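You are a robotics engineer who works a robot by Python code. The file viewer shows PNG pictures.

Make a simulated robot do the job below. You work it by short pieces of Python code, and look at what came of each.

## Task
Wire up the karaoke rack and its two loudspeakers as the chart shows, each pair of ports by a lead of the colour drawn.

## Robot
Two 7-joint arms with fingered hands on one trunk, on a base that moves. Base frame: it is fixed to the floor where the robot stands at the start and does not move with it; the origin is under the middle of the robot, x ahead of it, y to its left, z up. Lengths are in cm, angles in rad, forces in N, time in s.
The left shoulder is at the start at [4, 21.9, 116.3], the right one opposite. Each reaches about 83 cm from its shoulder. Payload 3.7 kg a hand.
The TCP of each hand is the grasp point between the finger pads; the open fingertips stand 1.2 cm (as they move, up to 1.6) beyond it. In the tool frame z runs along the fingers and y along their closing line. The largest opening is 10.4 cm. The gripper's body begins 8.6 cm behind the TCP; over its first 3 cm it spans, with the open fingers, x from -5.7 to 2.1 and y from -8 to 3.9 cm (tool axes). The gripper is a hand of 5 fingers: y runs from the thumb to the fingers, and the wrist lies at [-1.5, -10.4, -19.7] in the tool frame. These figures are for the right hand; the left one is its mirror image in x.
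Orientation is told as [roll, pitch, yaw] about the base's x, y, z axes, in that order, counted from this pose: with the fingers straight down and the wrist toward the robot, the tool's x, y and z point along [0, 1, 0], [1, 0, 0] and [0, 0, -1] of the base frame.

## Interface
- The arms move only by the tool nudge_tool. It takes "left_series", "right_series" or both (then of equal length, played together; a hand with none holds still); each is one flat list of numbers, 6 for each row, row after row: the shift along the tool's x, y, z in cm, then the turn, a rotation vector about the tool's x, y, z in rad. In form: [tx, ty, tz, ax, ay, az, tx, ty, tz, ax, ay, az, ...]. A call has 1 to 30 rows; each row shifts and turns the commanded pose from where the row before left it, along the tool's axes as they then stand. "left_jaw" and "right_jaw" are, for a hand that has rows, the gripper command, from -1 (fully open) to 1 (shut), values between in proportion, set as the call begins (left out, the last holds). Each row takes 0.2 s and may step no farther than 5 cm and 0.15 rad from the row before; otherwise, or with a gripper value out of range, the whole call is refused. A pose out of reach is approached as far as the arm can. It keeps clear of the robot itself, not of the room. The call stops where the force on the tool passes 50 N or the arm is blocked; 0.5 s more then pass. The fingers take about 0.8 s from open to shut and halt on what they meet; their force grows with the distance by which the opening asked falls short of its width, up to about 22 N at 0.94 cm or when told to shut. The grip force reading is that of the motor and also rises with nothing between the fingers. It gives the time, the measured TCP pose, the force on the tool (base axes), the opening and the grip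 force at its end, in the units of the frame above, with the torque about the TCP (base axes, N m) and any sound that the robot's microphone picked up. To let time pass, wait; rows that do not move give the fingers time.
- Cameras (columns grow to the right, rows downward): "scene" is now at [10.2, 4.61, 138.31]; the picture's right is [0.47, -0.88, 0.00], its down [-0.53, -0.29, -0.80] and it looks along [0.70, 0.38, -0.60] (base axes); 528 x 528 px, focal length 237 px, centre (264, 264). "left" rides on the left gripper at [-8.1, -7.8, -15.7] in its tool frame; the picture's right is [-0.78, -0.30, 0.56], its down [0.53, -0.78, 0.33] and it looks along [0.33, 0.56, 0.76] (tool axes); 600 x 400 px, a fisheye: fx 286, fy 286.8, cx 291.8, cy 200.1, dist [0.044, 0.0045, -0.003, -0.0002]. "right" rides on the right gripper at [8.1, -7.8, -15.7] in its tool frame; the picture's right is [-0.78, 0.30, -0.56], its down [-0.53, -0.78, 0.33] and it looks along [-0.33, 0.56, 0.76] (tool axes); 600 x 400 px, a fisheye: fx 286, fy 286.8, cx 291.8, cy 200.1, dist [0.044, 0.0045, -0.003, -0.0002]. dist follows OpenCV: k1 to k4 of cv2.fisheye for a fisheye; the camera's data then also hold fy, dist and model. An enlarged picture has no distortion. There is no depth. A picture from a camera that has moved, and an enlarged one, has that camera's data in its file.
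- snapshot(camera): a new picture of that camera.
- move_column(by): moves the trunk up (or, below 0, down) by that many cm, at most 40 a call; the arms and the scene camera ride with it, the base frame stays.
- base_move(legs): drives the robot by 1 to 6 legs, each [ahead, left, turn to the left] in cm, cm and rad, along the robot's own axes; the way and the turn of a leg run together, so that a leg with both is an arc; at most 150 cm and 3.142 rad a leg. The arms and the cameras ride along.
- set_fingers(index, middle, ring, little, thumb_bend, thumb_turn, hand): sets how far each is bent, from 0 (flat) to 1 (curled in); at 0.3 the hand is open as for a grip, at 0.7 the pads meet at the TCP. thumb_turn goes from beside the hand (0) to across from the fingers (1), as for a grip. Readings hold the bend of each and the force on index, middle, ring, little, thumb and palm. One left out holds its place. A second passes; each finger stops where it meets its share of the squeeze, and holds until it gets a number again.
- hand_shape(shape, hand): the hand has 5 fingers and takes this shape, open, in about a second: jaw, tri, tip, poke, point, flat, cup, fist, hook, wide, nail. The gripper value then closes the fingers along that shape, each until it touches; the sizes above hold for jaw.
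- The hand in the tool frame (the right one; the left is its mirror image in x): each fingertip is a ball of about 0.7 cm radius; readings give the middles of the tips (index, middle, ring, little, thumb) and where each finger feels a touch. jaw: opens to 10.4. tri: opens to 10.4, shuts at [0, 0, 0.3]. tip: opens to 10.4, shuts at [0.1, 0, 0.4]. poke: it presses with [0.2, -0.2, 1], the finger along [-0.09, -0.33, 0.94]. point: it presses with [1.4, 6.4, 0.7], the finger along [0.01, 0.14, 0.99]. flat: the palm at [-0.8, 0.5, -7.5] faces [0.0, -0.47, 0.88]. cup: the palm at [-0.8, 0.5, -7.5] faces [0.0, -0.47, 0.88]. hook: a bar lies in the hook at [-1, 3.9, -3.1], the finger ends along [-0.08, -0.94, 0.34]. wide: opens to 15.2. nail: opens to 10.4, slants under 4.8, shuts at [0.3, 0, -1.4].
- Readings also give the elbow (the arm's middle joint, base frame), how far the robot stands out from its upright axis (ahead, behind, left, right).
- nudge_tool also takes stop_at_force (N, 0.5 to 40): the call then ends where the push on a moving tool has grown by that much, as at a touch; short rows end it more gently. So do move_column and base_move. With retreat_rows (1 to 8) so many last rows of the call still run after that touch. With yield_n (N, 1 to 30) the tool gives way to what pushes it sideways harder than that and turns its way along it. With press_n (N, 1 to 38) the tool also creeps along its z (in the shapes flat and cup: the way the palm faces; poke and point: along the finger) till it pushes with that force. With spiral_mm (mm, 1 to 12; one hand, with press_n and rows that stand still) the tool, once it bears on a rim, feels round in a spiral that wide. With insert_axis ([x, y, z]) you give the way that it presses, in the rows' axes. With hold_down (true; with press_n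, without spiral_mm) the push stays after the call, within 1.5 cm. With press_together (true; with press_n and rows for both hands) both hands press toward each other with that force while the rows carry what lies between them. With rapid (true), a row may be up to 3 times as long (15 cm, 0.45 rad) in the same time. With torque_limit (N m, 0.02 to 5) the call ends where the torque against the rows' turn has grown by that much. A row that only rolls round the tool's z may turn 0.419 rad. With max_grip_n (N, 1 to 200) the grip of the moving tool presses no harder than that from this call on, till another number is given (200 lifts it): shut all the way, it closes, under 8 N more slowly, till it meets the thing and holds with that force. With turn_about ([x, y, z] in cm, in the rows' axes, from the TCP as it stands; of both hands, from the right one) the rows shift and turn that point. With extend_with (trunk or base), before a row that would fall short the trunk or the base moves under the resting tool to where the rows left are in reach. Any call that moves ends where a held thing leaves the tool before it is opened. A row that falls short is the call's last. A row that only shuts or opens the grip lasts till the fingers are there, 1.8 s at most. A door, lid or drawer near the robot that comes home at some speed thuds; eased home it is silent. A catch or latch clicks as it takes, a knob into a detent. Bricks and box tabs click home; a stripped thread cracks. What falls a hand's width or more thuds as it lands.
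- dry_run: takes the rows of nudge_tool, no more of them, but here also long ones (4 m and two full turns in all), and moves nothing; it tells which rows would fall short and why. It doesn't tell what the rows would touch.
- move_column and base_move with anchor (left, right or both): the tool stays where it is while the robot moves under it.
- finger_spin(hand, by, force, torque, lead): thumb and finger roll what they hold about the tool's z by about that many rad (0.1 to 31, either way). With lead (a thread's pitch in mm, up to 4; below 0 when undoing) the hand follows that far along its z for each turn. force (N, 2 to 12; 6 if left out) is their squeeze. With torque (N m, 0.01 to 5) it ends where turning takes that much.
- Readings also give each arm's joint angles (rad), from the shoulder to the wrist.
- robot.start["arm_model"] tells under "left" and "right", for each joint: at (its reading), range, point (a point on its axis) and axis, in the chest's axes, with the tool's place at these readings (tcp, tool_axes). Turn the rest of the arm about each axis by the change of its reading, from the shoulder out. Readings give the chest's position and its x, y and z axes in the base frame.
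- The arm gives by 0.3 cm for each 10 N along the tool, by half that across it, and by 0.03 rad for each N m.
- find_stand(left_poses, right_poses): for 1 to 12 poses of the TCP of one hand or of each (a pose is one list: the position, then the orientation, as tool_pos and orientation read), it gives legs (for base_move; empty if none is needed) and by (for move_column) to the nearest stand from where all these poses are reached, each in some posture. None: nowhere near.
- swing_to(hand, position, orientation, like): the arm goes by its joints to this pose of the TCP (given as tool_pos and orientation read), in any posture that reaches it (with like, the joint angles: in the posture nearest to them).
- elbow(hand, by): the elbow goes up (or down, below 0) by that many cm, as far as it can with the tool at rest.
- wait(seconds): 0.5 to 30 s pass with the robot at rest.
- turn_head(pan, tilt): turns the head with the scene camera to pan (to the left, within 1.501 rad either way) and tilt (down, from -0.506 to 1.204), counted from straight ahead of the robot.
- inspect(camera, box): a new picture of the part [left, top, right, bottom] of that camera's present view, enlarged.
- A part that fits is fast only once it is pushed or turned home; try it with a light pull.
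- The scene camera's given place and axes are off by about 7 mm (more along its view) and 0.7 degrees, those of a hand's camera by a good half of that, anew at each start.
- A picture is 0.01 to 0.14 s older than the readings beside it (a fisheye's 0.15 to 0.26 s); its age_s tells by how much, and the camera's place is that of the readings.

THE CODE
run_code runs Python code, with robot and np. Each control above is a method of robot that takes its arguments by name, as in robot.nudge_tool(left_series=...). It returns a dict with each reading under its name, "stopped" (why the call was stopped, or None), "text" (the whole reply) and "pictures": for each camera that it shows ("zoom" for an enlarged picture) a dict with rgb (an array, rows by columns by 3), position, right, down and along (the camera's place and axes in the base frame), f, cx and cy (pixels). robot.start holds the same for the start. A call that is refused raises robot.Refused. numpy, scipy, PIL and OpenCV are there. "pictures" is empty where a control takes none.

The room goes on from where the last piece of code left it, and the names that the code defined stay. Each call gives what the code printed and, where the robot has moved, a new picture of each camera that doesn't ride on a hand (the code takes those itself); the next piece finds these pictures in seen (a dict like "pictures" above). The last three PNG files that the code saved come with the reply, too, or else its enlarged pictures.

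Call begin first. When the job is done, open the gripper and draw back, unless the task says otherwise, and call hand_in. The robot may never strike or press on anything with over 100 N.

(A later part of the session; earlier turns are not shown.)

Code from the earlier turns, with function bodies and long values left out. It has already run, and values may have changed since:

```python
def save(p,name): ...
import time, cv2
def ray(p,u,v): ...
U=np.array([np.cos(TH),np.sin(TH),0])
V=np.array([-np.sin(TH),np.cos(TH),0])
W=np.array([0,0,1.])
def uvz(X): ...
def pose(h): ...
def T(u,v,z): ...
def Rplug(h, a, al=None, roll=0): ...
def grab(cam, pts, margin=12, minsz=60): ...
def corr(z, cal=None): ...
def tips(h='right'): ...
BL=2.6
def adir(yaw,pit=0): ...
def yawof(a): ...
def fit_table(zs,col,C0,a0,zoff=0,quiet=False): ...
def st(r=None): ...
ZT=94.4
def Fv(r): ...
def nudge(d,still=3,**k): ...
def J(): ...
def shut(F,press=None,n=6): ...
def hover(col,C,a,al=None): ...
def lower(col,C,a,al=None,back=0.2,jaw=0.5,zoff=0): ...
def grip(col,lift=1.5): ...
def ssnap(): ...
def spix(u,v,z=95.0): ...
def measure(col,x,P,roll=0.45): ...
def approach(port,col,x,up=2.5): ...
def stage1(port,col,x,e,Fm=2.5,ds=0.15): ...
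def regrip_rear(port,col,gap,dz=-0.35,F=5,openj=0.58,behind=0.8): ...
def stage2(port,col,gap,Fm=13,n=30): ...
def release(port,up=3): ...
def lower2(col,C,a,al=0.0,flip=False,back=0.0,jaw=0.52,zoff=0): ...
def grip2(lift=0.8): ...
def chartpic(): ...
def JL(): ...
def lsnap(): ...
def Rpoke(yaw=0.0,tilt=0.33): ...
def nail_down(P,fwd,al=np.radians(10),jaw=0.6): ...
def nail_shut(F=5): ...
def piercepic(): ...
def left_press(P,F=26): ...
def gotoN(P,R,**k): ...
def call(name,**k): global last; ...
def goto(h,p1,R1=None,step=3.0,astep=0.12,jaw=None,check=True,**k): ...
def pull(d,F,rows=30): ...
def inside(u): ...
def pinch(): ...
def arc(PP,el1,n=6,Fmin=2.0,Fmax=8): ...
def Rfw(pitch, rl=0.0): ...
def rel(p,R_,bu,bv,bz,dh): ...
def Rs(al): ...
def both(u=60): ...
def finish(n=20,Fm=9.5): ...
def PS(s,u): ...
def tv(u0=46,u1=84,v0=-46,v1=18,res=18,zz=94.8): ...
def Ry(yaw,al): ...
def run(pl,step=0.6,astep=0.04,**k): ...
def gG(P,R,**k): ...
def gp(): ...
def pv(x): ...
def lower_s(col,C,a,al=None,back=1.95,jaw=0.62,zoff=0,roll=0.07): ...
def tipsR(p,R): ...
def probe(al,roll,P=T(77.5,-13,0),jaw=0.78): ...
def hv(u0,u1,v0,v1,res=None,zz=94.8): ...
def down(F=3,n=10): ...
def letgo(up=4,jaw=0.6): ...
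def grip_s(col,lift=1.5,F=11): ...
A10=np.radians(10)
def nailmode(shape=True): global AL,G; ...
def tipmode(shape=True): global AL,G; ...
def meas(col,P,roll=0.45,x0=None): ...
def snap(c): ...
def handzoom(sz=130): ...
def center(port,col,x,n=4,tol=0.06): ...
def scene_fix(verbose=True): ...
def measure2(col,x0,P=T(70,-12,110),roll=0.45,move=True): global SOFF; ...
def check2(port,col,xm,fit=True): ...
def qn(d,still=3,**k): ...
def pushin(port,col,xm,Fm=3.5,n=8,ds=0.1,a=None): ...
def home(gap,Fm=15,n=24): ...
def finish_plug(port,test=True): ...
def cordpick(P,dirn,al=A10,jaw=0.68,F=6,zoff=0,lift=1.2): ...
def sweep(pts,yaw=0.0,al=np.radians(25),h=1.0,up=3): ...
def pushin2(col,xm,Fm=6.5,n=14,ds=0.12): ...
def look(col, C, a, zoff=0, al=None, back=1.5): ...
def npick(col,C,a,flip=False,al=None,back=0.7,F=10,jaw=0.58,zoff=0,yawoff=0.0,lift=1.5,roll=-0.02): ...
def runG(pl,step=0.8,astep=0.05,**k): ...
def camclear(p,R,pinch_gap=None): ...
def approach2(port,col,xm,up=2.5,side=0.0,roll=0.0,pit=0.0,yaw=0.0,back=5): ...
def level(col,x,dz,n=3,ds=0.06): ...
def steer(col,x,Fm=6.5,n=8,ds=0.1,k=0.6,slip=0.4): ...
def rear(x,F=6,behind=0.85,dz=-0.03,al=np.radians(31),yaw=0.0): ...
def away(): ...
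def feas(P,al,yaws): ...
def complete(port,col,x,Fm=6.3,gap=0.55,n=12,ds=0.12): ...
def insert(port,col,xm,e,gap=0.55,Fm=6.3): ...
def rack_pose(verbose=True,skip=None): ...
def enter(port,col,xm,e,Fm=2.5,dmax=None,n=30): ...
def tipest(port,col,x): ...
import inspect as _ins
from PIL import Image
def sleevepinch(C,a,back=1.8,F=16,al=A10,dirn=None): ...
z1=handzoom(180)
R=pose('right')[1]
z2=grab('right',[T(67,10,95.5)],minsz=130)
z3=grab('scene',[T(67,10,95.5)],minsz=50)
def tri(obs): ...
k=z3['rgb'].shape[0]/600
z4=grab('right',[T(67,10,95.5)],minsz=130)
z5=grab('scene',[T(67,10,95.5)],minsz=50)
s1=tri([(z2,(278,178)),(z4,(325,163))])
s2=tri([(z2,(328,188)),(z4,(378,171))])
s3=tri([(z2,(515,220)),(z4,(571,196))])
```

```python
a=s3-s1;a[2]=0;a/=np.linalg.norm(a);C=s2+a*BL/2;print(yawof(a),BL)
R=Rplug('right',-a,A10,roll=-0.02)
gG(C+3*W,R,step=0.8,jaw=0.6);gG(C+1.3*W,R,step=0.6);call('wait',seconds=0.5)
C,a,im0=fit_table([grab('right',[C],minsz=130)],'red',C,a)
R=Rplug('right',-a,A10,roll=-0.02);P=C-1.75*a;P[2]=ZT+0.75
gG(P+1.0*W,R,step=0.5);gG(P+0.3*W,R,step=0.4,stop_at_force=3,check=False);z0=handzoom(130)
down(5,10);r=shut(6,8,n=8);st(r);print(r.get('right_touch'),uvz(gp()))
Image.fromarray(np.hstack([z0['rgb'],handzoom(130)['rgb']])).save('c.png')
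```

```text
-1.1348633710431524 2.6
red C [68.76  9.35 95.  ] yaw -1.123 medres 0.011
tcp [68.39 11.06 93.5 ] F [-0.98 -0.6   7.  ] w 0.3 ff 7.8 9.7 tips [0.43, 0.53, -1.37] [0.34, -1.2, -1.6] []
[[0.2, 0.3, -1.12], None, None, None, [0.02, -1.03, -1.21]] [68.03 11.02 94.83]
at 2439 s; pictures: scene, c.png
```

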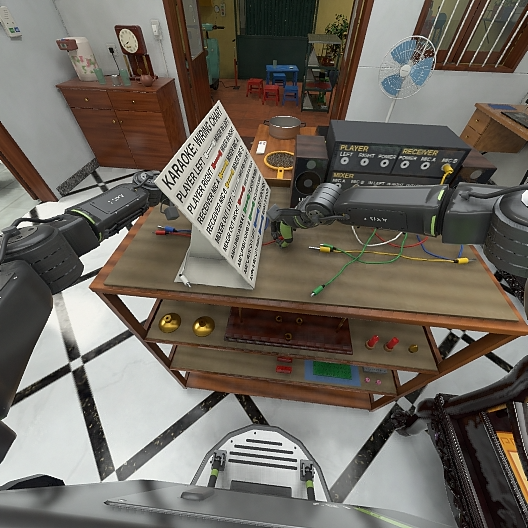

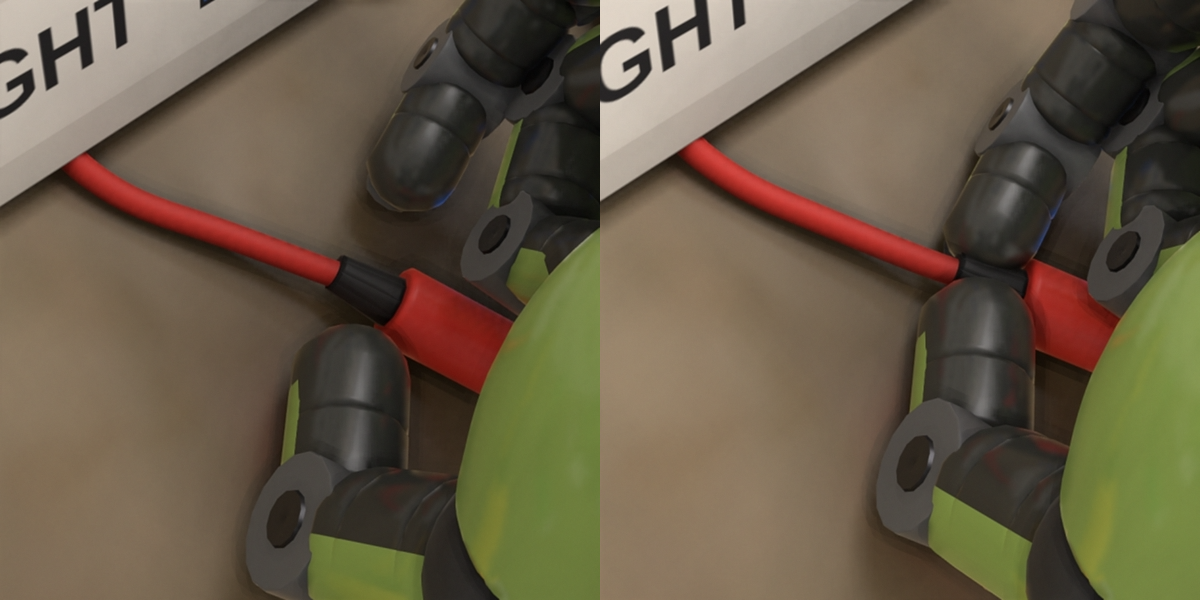

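```python
for i in range(6):
    r=nudge([0,0,0.1],still=3)
    if Fv(r)[2]<0.8: break
r=nudge([0,0,0.05]);print(uvz(gp()),tips()[[0,4],2],r.get('right_touch'))
zh=gp()[2];root=T(65.7,15.2,zh);Lc=np.linalg.norm(gp()-root);print(Lc,zh)
ims=[handzoom(130)['rgb']]
for th in (0.2,-0.2,-0.55,-0.85):
    P=root+(Lc-0.15-0.1*abs(th-0.2))*(np.sin(th)*U-np.cos(th)*V)
    r=gG(P,Rplug('right',adir(np.pi/2+th*0.5),A10,roll=-0.02),step=0.3,astep=0.03,stop_at_force=5,check=False);r=call('nudge_tool',right_series=[0]*18);st(r);print(uvz(gp()))
ims.append(handzoom(130)['rgb']);Image.fromarray(np.hstack(ims)).save('c.png')
```

```text
tcp [68.43 11.06 93.5 ] F [-0.14  0.42  7.05] w 0.29 ff 8.0 9.4 [0.43, 0.53, -1.37] [0.24, -1.11, -1.5] []
tcp [68.41 11.04 93.51] F [0.35 1.48 4.81] w 0.31 ff 7.4 7.2 [0.43, 0.53, -1.37] [0.24, -1.11, -1.5] []
tcp [68.43 11.06 93.51] F [-1.86  0.16  5.04] w 0.31 ff 6.8 8.1 [0.43, 0.53, -1.37] [0.36, -1.21, -1.67] []
tcp [68.42 11.05 93.52] F [-0.26  0.1   3.26] w 0.31 ff 6.5 6.5 [0.43, 0.53, -1.37] [0.25, -1.08, -1.64] []
tcp [68.43 11.06 93.54] F [0.03 0.07 1.25] w 0.29 ff 5.2 5.3 [0.43, 0.53, -1.37] [0.34, -1.16, -1.56] []
tcp [68.33 10.99 93.6 ] F [-0.45  1.01  0.66] w 0.29 ff 4.5 4.7 [0.43, 0.53, -1.37] [0.34, -1.16, -1.56] []
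tcp [68.46 11.07 93.69] F [-0.03  0.11  0.04] w 0.25 ff 4.2 4.1 [0.43, 0.53, -1.37] [0.25, -1.26, -1.6] []
[68.11 11.04 95.02] [95.12 95.28] [[0.33, 0.06, -1.27], None, None, None, [0.19, -0.59, -1.42]]
4.8110956552522515 95.02481454119685
tcp [66.96 10.57 93.68] F [-0.   -1.02  0.48] w 0.25 ff 4.0 4.3 tips [0.43, 0.53, -1.37] [0.14, -1.19, -1.63] []
[66.62 10.65 95.01]
tcp [65.17 10.69 93.79] F [-0.05 -0.54  0.2 ] w 0.22 ff 4.3 3.9 tips [0.43, 0.53, -1.37] [0.14, -1.19, -1.63] []
[64.85 10.84 95.12]
tcp [63.46 11.12 93.61] F [2.79 2.23 0.96] w 0.22 ff 6.3 4.3 tips [0.43, 0.53, -1.37] [0.29, -1.04, -1.55] []
[63.18 11.33 94.94]
tcp [62.56 11.82 93.55] F [1.92 1.1  0.42] w 0.25 ff 5.4 4.4 tips [0.43, 0.53, -1.37] [0.29, -1.04, -1.55] []
[62.32 12.07 94.88]
at 2457 s; pictures: scene, c.png
```

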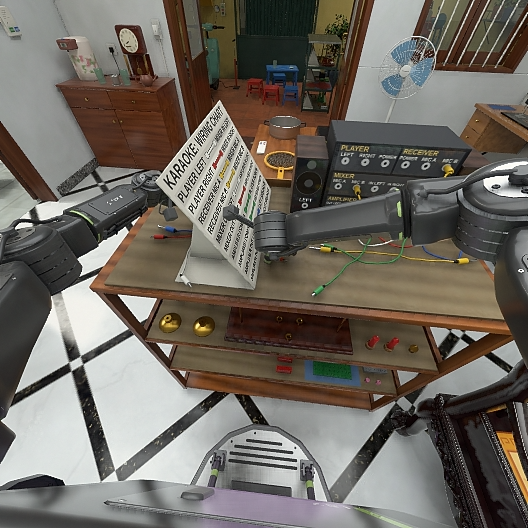

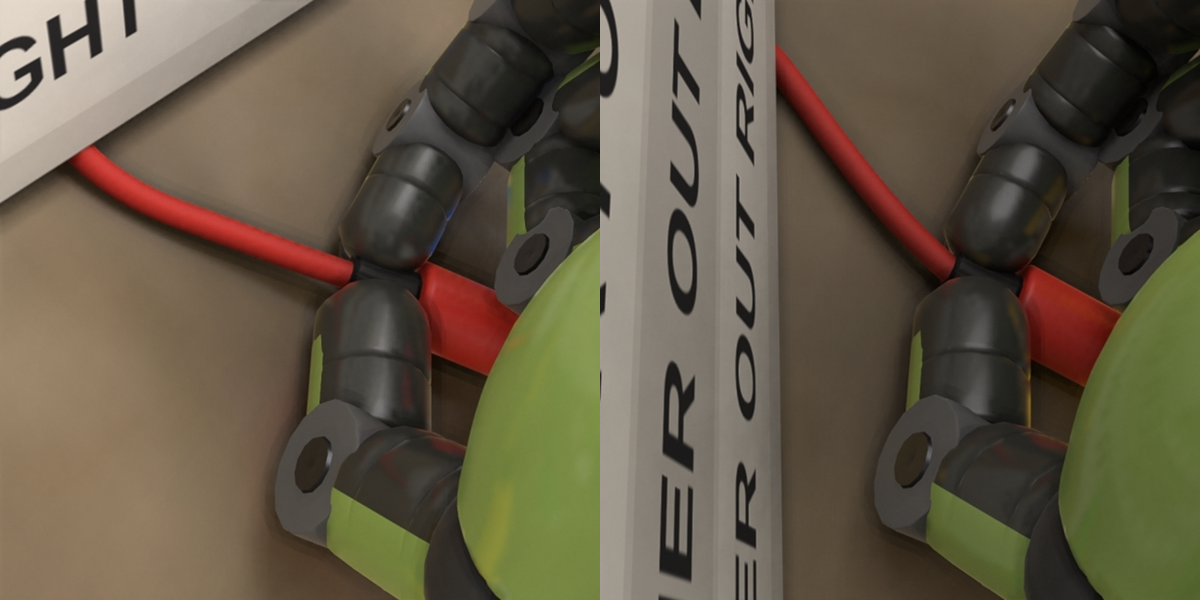

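```python
nudge([-0.35,0.6,0.08])
r=pull(-U,7,15);r=pull(-U,8.5,30);st(r);print(uvz(gp()))
Image.fromarray(handzoom(150)['rgb']).save('c.png')
```

```text
tcp [62.23 12.22 93.61] F [0.88 0.34 0.53] w 0.25 ff 5.5 4.1 [0.43, 0.53, -1.37] [0.29, -1.04, -1.55] []
t 2465.3 tcp [61.67 12.42 93.74] F [4.59 1.49 0.29] ff 7.3 4.0 L [-3.97, 0.34, 27.64] []
t 2471.5 tcp [60.73 12.43 93.72] F [6.76 2.69 0.83] ff 8.0 4.3 L [-6.74, 0.99, 27.55] []
tcp [60.73 12.43 93.72] F [6.79 2.61 0.83] w 0.24 ff 8.0 4.3 tips [0.39, 0.65, -1.44] [0.43, -1.03, -1.58] []
[60.48 12.67 95.06]
at 2472 s; pictures: scene, c.png
```

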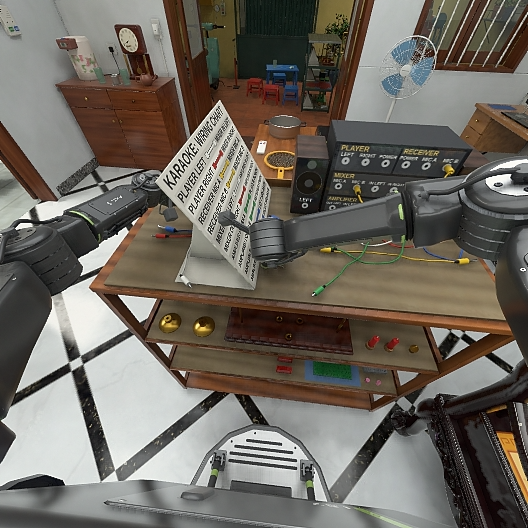

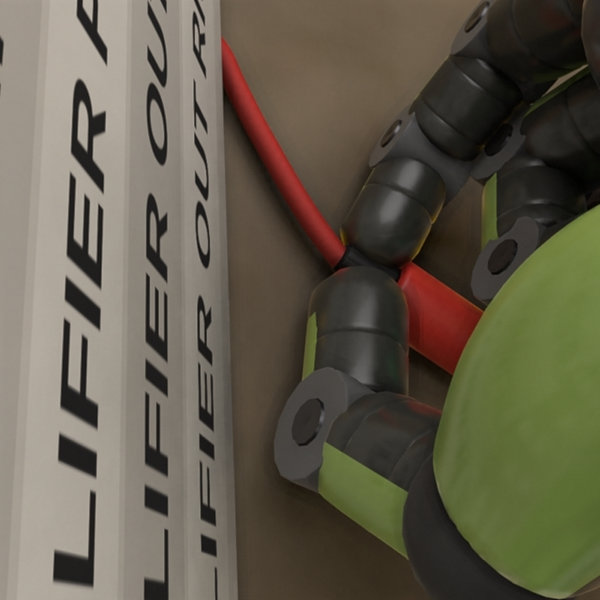

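```python
ims=[]
def pulls(n,F=9.5,umin=49.0,zt=95.08,vt=12.8):
    for i in range(n):
        r=pull(-U,F,30);g=uvz(gp());print('   g',g,'w',r['right_gripper_width'])
        if r['stopped'] or Fv(r)[0]<3 or g[0]<umin: break
        dz=np.clip(zt-g[2],-0.1,0.1);dv=np.clip(vt-g[1],-0.15,0.15)
        if abs(dz)>0.08 or abs(dv)>0.14: qn([0,dv,dz],still=1)
pulls(3);ims.append(handzoom(150)['rgb']);ims.append(cv2.resize(snap('left')['rgb'],(900,600)))
Image.fromarray(np.hstack(ims)).save('c.png')
```

```text
t 2481.4 tcp [60.03 12.48 93.76] F [8.13 3.19 1.32] ff 9.9 4.2 L [-7.09, 1.05, 27.7] []
   g [59.77 12.71 95.1 ] w 0.29
t 2487.8 tcp [59.84 12.42 93.9 ] F [8.9  3.34 2.43] ff 11.4 6.2 L [-6.98, 0.87, 27.69] []
   g [59.59 12.66 95.24] w 0.29
t 2494.6 tcp [59.61 12.46 93.8 ] F [9.16 1.95 4.18] ff 13.2 5.4 L [-6.54, 0.85, 27.61] []
   g [59.35 12.69 95.14] w 0.28
at 2495 s; pictures: scene, c.png
```

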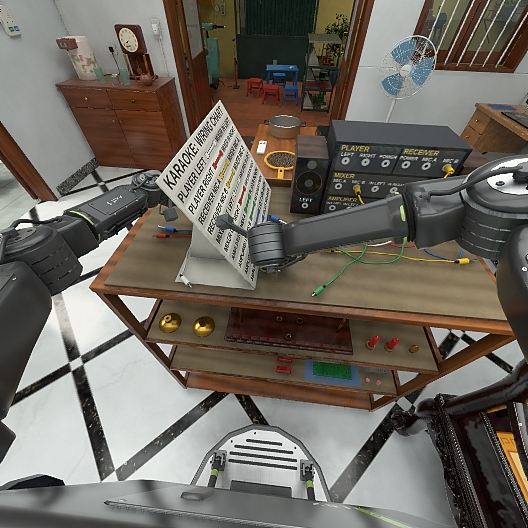

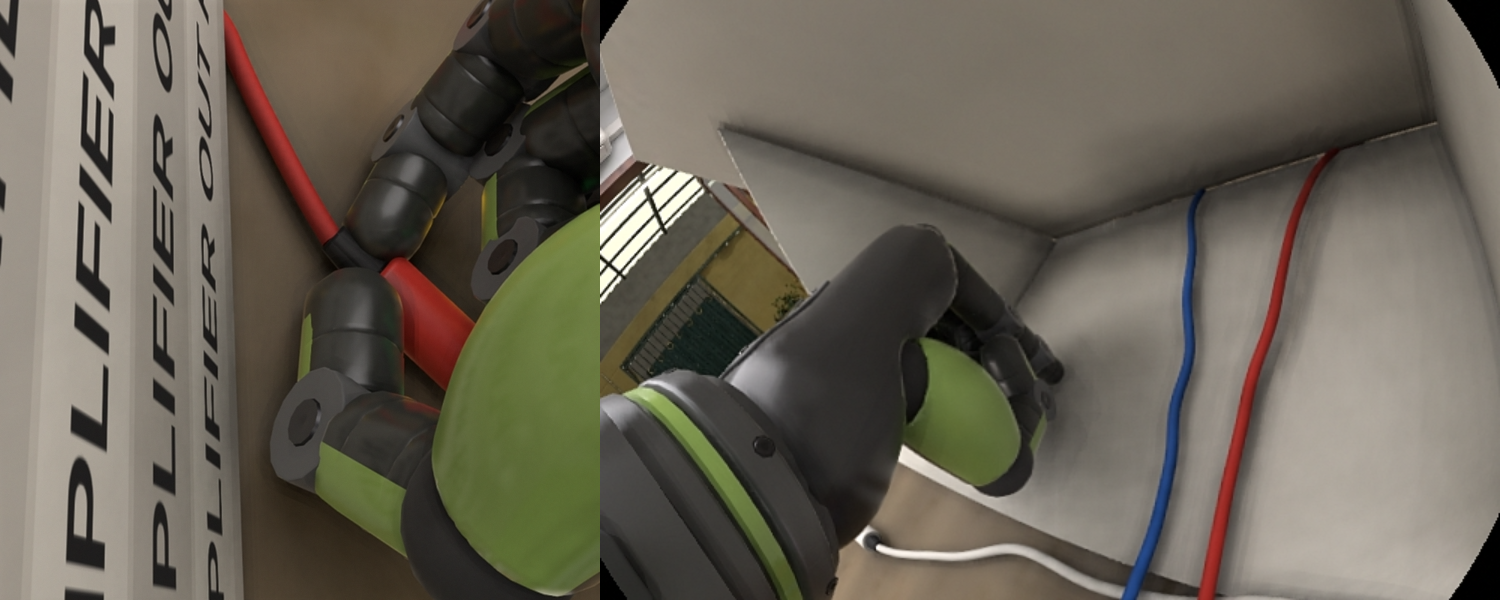

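```python
nudge([0.6,0.1,0.0])
import linecache
fn=pull.__code__.co_filename;print(fn,left_press.__code__.co_filename,finish.__code__.co_filename,npick.__code__.co_filename)
mine=sorted({f.__code__.co_filename for f in list(globals().values()) if _ins.isfunction(f) and f.__globals__ is globals()})
print(mine)
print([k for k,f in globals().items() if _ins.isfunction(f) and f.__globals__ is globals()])
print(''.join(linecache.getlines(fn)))
```

```text
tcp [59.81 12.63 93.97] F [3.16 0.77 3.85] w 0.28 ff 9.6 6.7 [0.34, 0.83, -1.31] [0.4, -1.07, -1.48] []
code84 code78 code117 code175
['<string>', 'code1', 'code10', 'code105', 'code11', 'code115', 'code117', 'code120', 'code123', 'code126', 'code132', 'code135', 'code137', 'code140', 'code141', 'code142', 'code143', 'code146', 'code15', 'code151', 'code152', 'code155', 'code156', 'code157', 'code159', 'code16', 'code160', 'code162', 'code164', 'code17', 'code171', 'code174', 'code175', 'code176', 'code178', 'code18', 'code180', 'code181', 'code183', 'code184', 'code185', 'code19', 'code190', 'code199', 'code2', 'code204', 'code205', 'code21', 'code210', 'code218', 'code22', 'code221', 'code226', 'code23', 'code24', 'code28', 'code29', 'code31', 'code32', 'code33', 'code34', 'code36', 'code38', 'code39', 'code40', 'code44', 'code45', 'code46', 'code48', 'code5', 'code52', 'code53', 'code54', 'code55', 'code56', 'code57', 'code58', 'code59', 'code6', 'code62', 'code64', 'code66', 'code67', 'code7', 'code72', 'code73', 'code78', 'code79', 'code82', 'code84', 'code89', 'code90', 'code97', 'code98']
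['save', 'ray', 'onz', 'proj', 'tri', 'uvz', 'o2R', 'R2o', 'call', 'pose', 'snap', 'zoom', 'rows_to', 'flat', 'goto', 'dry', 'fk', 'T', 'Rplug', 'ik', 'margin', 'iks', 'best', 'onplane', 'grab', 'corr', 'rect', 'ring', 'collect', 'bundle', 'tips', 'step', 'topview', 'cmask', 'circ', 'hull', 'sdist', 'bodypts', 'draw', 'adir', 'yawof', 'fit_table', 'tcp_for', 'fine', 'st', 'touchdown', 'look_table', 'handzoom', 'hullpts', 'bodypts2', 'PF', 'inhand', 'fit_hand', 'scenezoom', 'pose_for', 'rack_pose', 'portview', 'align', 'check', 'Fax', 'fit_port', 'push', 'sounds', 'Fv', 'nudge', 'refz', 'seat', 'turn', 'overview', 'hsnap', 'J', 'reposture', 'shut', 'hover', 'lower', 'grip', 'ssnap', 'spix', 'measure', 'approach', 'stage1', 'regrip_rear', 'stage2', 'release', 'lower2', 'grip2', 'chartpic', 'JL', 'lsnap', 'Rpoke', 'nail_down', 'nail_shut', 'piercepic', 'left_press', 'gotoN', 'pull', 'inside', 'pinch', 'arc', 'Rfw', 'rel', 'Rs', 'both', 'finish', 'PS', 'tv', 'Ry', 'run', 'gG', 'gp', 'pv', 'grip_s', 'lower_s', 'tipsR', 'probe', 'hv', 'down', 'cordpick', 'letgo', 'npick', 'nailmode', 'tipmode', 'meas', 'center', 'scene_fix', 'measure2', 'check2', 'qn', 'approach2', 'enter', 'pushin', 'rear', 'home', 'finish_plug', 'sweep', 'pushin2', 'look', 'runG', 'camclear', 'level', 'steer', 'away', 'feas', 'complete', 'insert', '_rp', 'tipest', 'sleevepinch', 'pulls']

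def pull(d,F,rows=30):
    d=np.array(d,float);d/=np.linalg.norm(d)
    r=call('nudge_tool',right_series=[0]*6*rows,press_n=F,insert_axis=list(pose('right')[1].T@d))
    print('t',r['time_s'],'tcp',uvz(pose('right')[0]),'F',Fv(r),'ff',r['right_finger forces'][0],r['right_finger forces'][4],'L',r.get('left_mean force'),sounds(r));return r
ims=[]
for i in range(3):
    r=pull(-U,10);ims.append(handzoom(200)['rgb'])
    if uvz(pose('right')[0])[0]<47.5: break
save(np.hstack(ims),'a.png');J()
at 2500 s; pictures: scene
```

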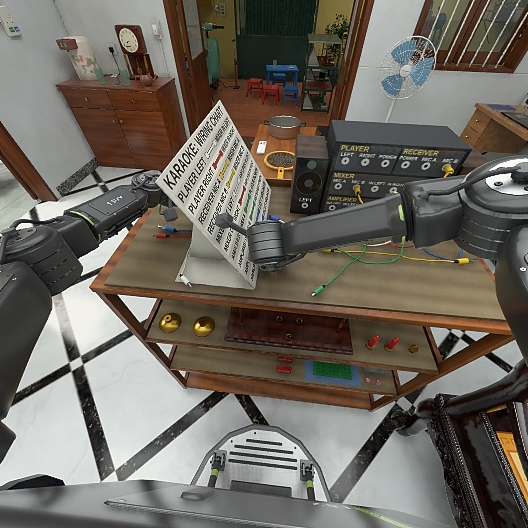

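```python
nudge([0.4,-0.1,0.0]);
call('nudge_tool',right_series=[0]*24,right_jaw=0.6)
goto('right',pose('right')[0]+1.5*W-1.2*V,step=0.5);call('wait',seconds=0.5)
C,a,im0=fit_table([grab('right',[T(59.5,11,95)],minsz=130)],'red',T(59.3,11,95),adir(-2.2))
Image.fromarray(np.hstack([im0,cv2.resize(hv(54,68,5,18),(600,600))])).save('c.png')
```

```text
tcp [60.17 12.54 93.98] F [0.37 0.89 4.1 ] w 0.28 ff 6.4 7.2 [0.41, 0.7, -1.36] [0.27, -1.07, -1.56] []
red C [58.65 11.66 95.  ] yaw -2.6 medres 0.054
at 2505 s; pictures: scene, c.png
```

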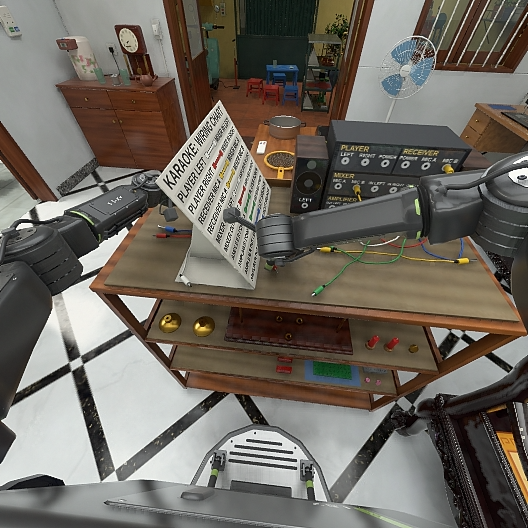

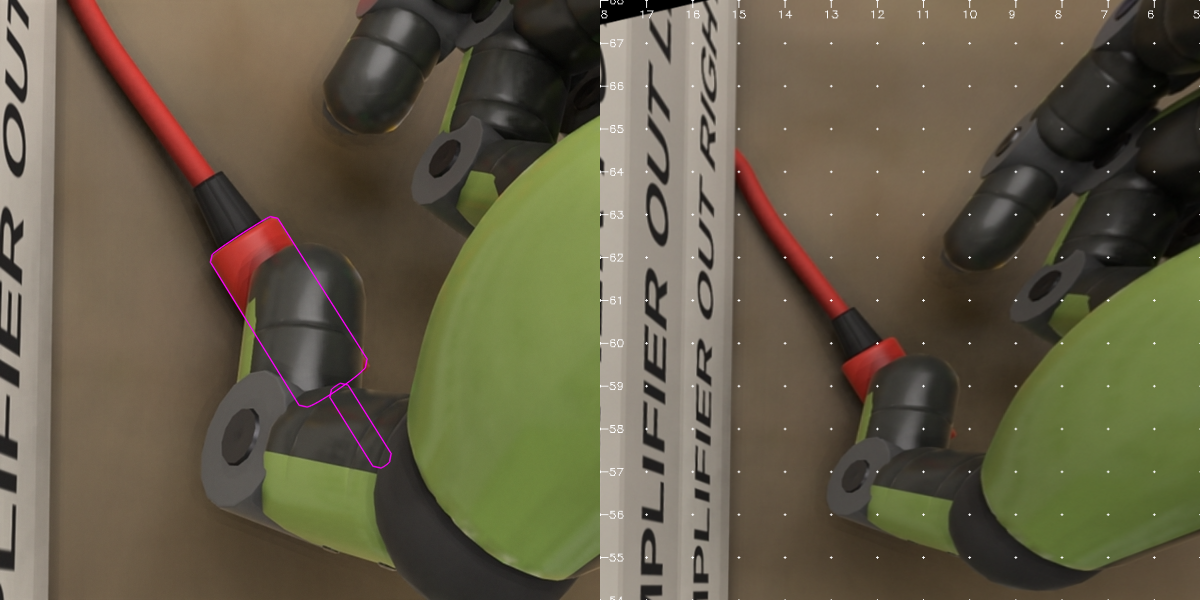

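```python
R=Rplug('right',adir(0.95),A10,roll=-0.02);P=T(58.9,11.8,ZT+0.75)
gG(P+2*W,R,step=0.5,stop_at_force=3,check=False,jaw=0.55);gG(P+0.3*W,R,step=0.4,stop_at_force=3,check=False);z0=handzoom(130)
down(3.5,10);r=shut(5,4.5);st(r);r=shut(9,4,n=4);st(r);nudge([0,0,0.7]);z1=handzoom(130)
Image.fromarray(np.hstack([z0['rgb'],z1['rgb']])).save('c.png')
```

```text
tcp [59.17 11.49 93.63] F [-0.65 -0.24  4.56] w 0.91 ff 5.2 7.0 tips [0.39, 0.97, -1.42] [0.36, -1.27, -1.57] []
tcp [59.21 11.48 93.66] F [0.21 0.09 4.15] w 0.72 ff 8.7 9.8 tips [0.42, 0.91, -1.39] [0.36, -1.27, -1.57] []
tcp [59.24 11.49 94.14] F [ 1.41  0.45 -0.26] w 0.63 ff 7.3 6.8 [0.29, 0.83, -1.31] [0.22, -1.28, -1.48] []
at 2515 s; pictures: scene, c.png
```

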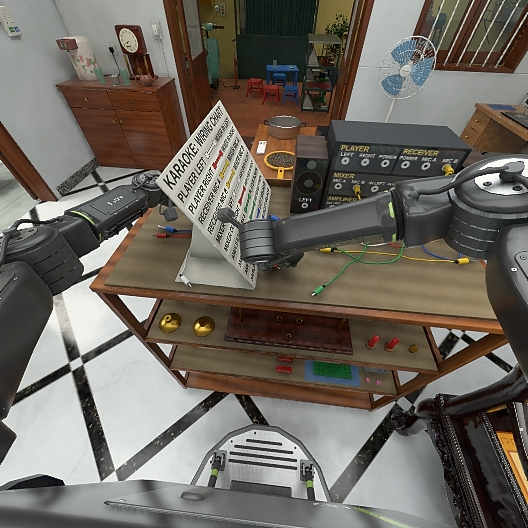

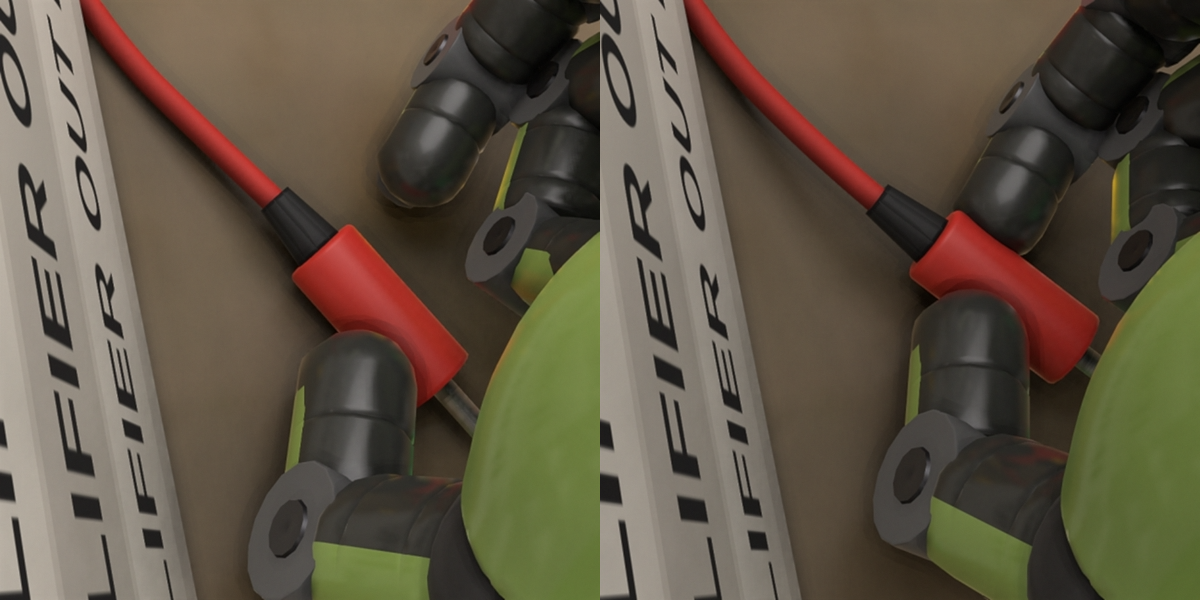

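```python
root=T(64.3,15.1,95.5);Lc=np.linalg.norm(gp()-root);print(Lc)
for th in (-0.75,-0.45,-0.15,0.15,0.4,0.1):
    P=root+(Lc-0.1)*(np.sin(th)*U-np.cos(th)*V)
    r=gG(P,Rplug('right',adir(np.pi/2+th*0.9+0.1),A10,roll=-0.02),step=0.4,astep=0.05,stop_at_force=4,check=False);st(r)
letgo(up=2.0);call('wait',seconds=0.8)
goto('right',pose('right')[0]-1.0*U,step=0.5);call('wait',seconds=0.5)
C,a,im0=fit_table([grab('right',[T(64,9,95)],minsz=150)],'red',T(64,9,95),adir(-1.7))
Image.fromarray(im0).save('c.png')
```

```text
6.136823641824697
tcp [60.31 10.4  94.09] F [-0.82  0.01  0.  ] w 0.62 ff 6.7 6.8 tips [0.43, 0.78, -1.4] [0.34, -1.35, -1.46] []
tcp [61.93  9.37 94.18] F [-1.01 -1.08  0.6 ] w 0.67 ff 7.8 8.0 tips [0.37, 0.9, -1.39] [0.3, -1.26, -1.66] []
tcp [63.45  8.95 94.03] F [-0.67 -0.96 -0.2 ] w 0.67 ff 7.7 7.8 tips [0.37, 0.9, -1.39] [0.3, -1.26, -1.66] []
tcp [65.8   9.28 93.98] F [-1.09 -0.23  0.3 ] w 0.68 ff 6.9 7.5 tips [0.37, 0.9, -1.39] [0.35, -1.17, -1.62] []
tcp [66.92  9.64 94.41] F [-0.96 -0.88 -0.5 ] w 0.68 ff 6.9 7.3 tips [0.37, 0.9, -1.39] [0.35, -1.17, -1.62] []
tcp [65.48  8.94 94.14] F [-0.43  0.32 -0.1 ] w 0.67 ff 6.8 7.0 tips [0.37, 0.9, -1.39] [0.35, -1.17, -1.62] []
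red C [65.83  8.64 95.  ] yaw -1.292 medres 0.012
at 2535 s; pictures: scene, c.png
```

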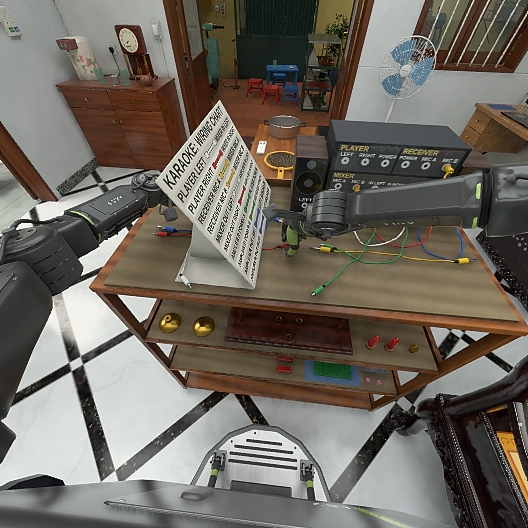

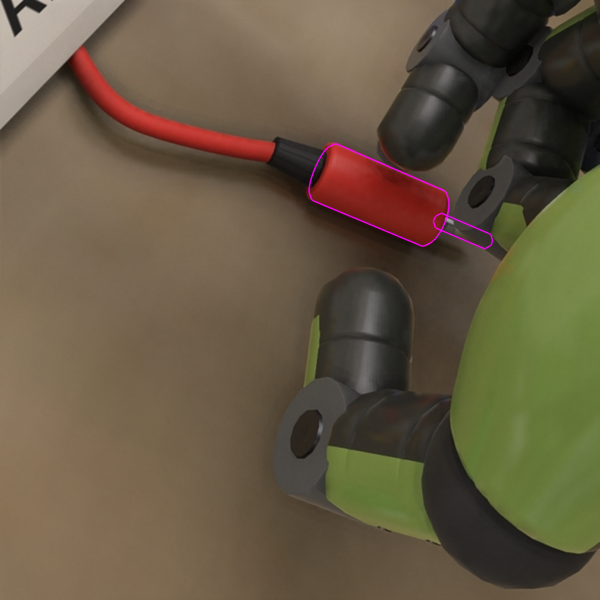

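```python
def thinpinch(C,a,back=2.0,roll=0.0,al=A10,F=20):
    R=Rplug('right',-a,al,roll=roll);P=C-back*a;P[2]=ZT+0.75
    gG(P+1.5*W,R,step=0.5,jaw=0.6);gG(P+0.3*W,R,step=0.4,stop_at_force=3,check=False);z0=handzoom(130)
    down(3,8);r=shut(6,3);st(r);print(r.get('right_touch'));z1=handzoom(130)
    r=nudge([0,0,0.6]);r=shut(F,n=3);st(r);print(r.get('right_touch'));r=nudge([0,0.15,0.6]);print(r.get('right_touch'))
    return np.hstack([z0['rgb'],z1['rgb'],handzoom(130)['rgb']])
im=thinpinch(C,a);Image.fromarray(im).save('c.png');print(uvz(gp()))
```

```text
tcp [65.58 10.57 93.49] F [-0.78 -0.32  2.84] w 0.26 ff 5.2 5.6 tips [0.44, 0.43, -1.4] [0.37, -1.26, -1.56] []
[[0.34, 0.11, -1.32], None, None, None, [0.1, -0.56, -1.26]]
tcp [65.52 10.54 94.13] F [ 0.06  0.12 -0.04] w 0.17 ff 4.3 4.0 [0.46, 0.46, -1.41] [0.22, -1.19, -1.51] []
tcp [65.52 10.55 94.13] F [0.29 0.15 0.02] w 0.0 ff 17.0 13.8 tips [0.32, 0.44, -1.43] [0.33, -0.99, -1.59] []
[[0.32, 0.0, -1.32], None, None, None, [0.15, -0.55, -1.29]]
tcp [65.64 10.5  94.66] F [ 0.12  0.27 -0.61] w 0.0 ff 17.3 13.6 [0.32, 0.44, -1.43] [0.33, -0.99, -1.59] []
[[0.25, -0.06, -1.15], None, None, None, [0.21, -0.61, -1.35]]
[65.45 10.71 96.22]
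at 2544 s; pictures: scene, c.png
```

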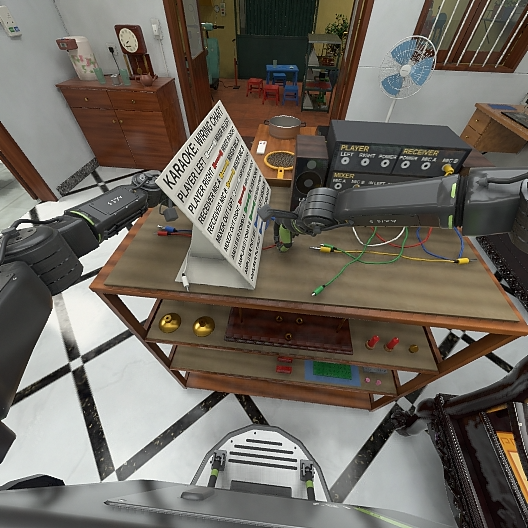

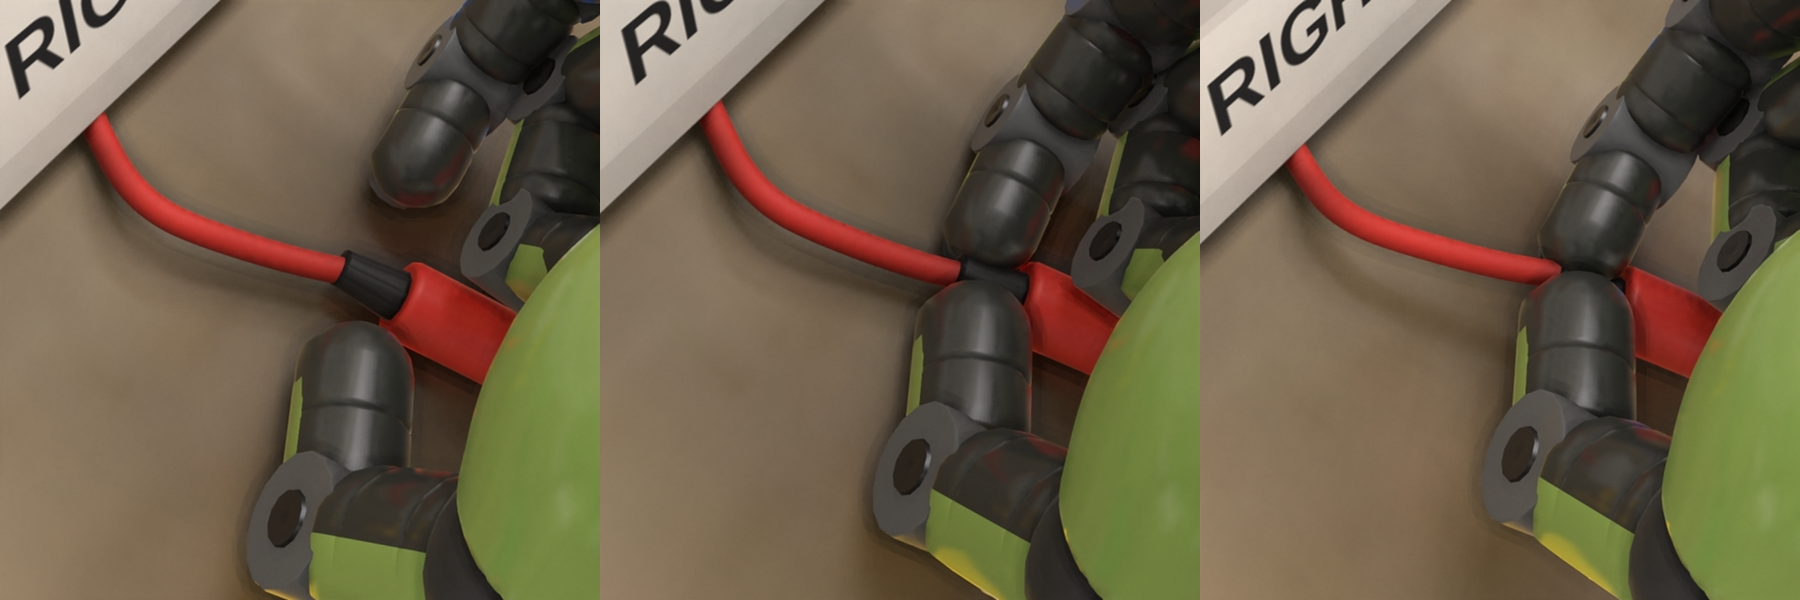

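```python
root=T(64.6,15.1,95.7);Lc=4.6
for th in (-0.1,-0.5,-0.8,-1.05):
    P=root+Lc*(np.sin(th)*U-np.cos(th)*V)
    r=gG(P,Rplug('right',adir(np.pi/2+th*0.2),A10),step=0.4,astep=0.05,stop_at_force=5,check=False);st(r)
print(uvz(gp()))
pulls(3,F=10,zt=95.7,vt=13.1)
Image.fromarray(np.hstack([handzoom(150)['rgb'],cv2.resize(snap('left')['rgb'],(900,600))])).save('c.png')
```

```text
tcp [64.33 10.47 94.18] F [ 0.   0.  -0.5] w 0.0 ff 17.3 14.0 tips [0.32, 0.44, -1.43] [0.16, -1.11, -1.6] []
tcp [62.7  10.89 94.36] F [ 0.13  0.48 -1.  ] w 0.0 ff 17.8 13.5 tips [0.32, 0.44, -1.43] [0.16, -1.11, -1.6] []
tcp [61.6  11.74 94.4 ] F [ 1.17  0.52 -0.9 ] w 0.0 ff 18.1 13.1 tips [0.32, 0.44, -1.43] [0.37, -0.98, -1.63] []
tcp [60.86 12.45 94.37] F [ 2.25  1.06 -0.1 ] w 0.0 ff 18.3 12.2 tips [0.32, 0.44, -1.43] [0.37, -0.98, -1.63] []
[60.6  12.64 95.71]
t 2555.8 tcp [59.27 12.52 94.49] F [ 7.09  2.41 -1.05] ff 25.5 17.3 L [-5.59, 0.75, 28.52] []
   g [59.01 12.71 95.83] w 0.0
t 2562.7 tcp [58.18 12.75 94.33] F [ 8.21  2.73 -1.13] ff 27.1 19.3 L [-6.23, 0.63, 28.44] []
   g [57.92 12.94 95.67] w 0.0
t 2569.7 tcp [57.32 12.91 94.33] F [ 8.37  2.52 -1.05] ff 27.6 19.6 L [-6.01, 0.62, 28.52] []
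   g [57.06 13.09 95.67] w 0.0
at 2570 s; pictures: scene, c.png
```

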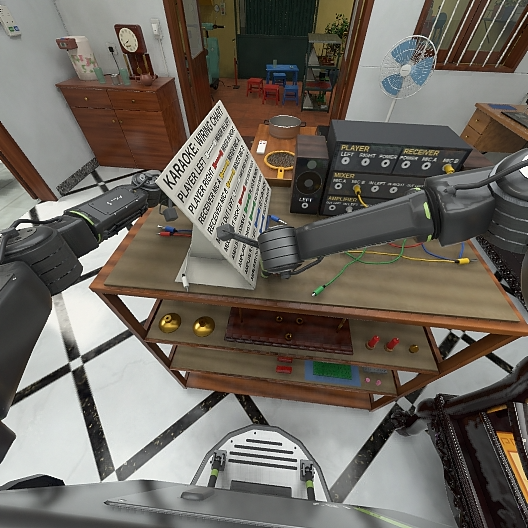

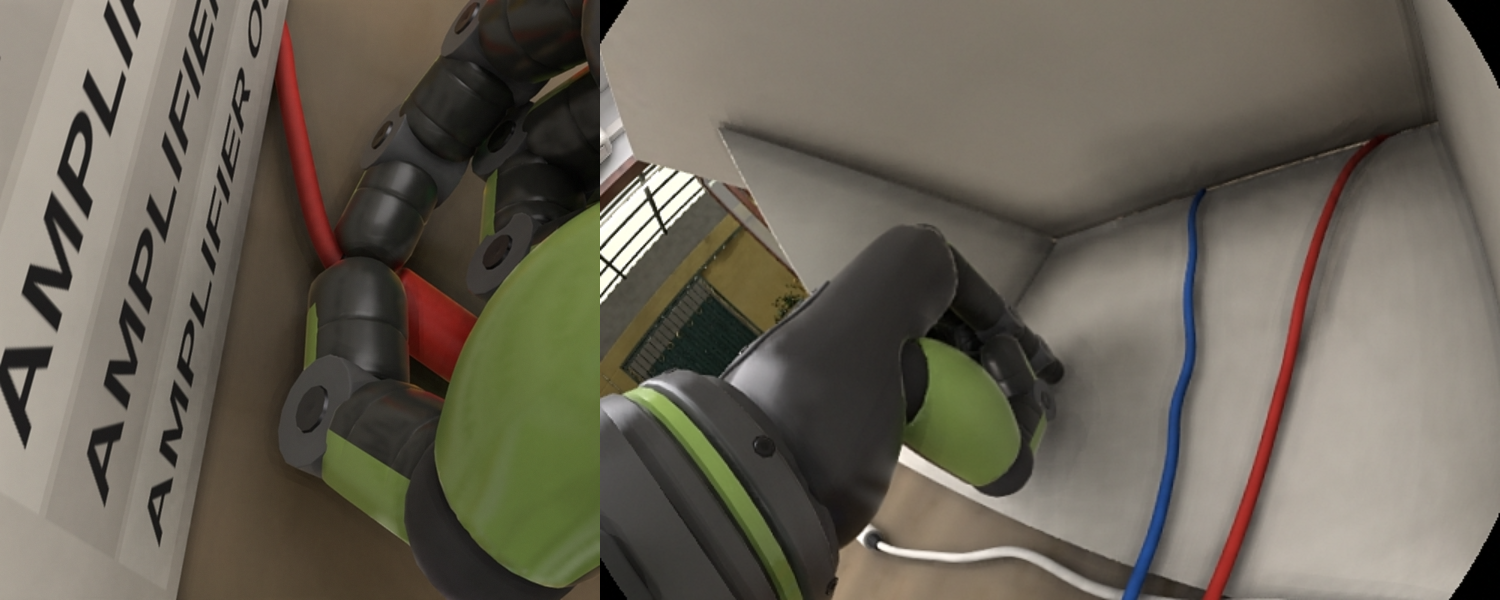

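```python
pulls(12,F=10.5,umin=47.8,zt=95.7,vt=13.2)
Image.fromarray(np.hstack([both(52),cv2.resize(snap('left')['rgb'],(900,600))])).save('c.png');J()
```

```text
t 2576.0 tcp [56.34 12.85 94.36] F [ 9.06  2.61 -1.1 ] ff 28.3 20.2 L [-6.15, 0.62, 28.5] []
   g [56.07 13.03 95.7 ] w 0.0
t 2582.8 tcp [55.43 12.98 94.18] F [ 8.81  2.36 -1.1 ] ff 28.4 20.3 L [-6.01, 0.39, 28.42] []
   g [55.16 13.16 95.52] w 0.0
t 2589.5 tcp [54.54 12.82 94.41] F [ 9.06  2.5  -1.28] ff 28.7 20.5 L [-6.13, 0.58, 28.68] []
   g [54.27 13.01 95.75] w 0.0
t 2596.2 tcp [53.29 13.13 94.3 ] F [ 8.43  2.12 -1.07] ff 28.4 20.4 L [-6.19, 0.56, 28.56] []
   g [53.02 13.32 95.64] w 0.0
t 2602.5 tcp [52.45 13.02 94.33] F [ 9.01  2.22 -1.09] ff 28.5 20.3 L [-6.16, 0.31, 28.65] []
   g [52.19 13.21 95.67] w 0.0
t 2608.8 tcp [51.67 13.11 94.35] F [ 9.12  2.38 -1.12] ff 28.6 20.5 L [-6.14, 0.47, 28.52] []
   g [51.4  13.3  95.69] w 0.0
t 2615.2 tcp [50.8  13.05 94.26] F [ 9.02  2.49 -1.15] ff 28.6 20.4 L [-6.05, 0.34, 28.66] []
   g [50.54 13.23 95.6 ] w 0.0
t 2621.8 tcp [49.86 12.88 94.46] F [ 8.88  2.56 -1.36] ff 28.5 20.6 L [-5.84, 0.18, 28.58] []
   g [49.59 13.06 95.8 ] w 0.0
t 2628.5 tcp [48.9  13.13 94.4 ] F [ 8.88  2.24 -1.16] ff 28.6 20.6 L [-5.91, 0.45, 28.46] []
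   g [48.63 13.32 95.74] w 0.0
t 2634.7 tcp [48.04 13.07 94.38] F [ 9.02  2.46 -1.2 ] ff 28.7 20.7 L [-5.99, 0.31, 28.39] []
   g [47.78 13.25 95.72] w 0.0
q [1.772, 0.141, -2.025, 2.077, -2.234, 1.389, -0.757] elbow [ 43.21 -15.07 126.72]
at 2635 s; pictures: scene
```

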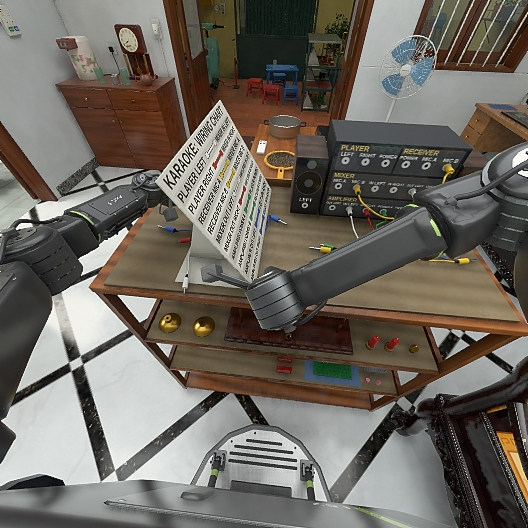

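```python
save(both(52),'a.png');save(cv2.resize(lsnap()['rgb'],(1200,800)),'l.png');save(grab('scene',[T(46,50,94.4),T(46,15,94.4),T(80,50,94.4)]),'b.png')
```

```text
at 2635 s; pictures: a.png, l.png, b.png
```

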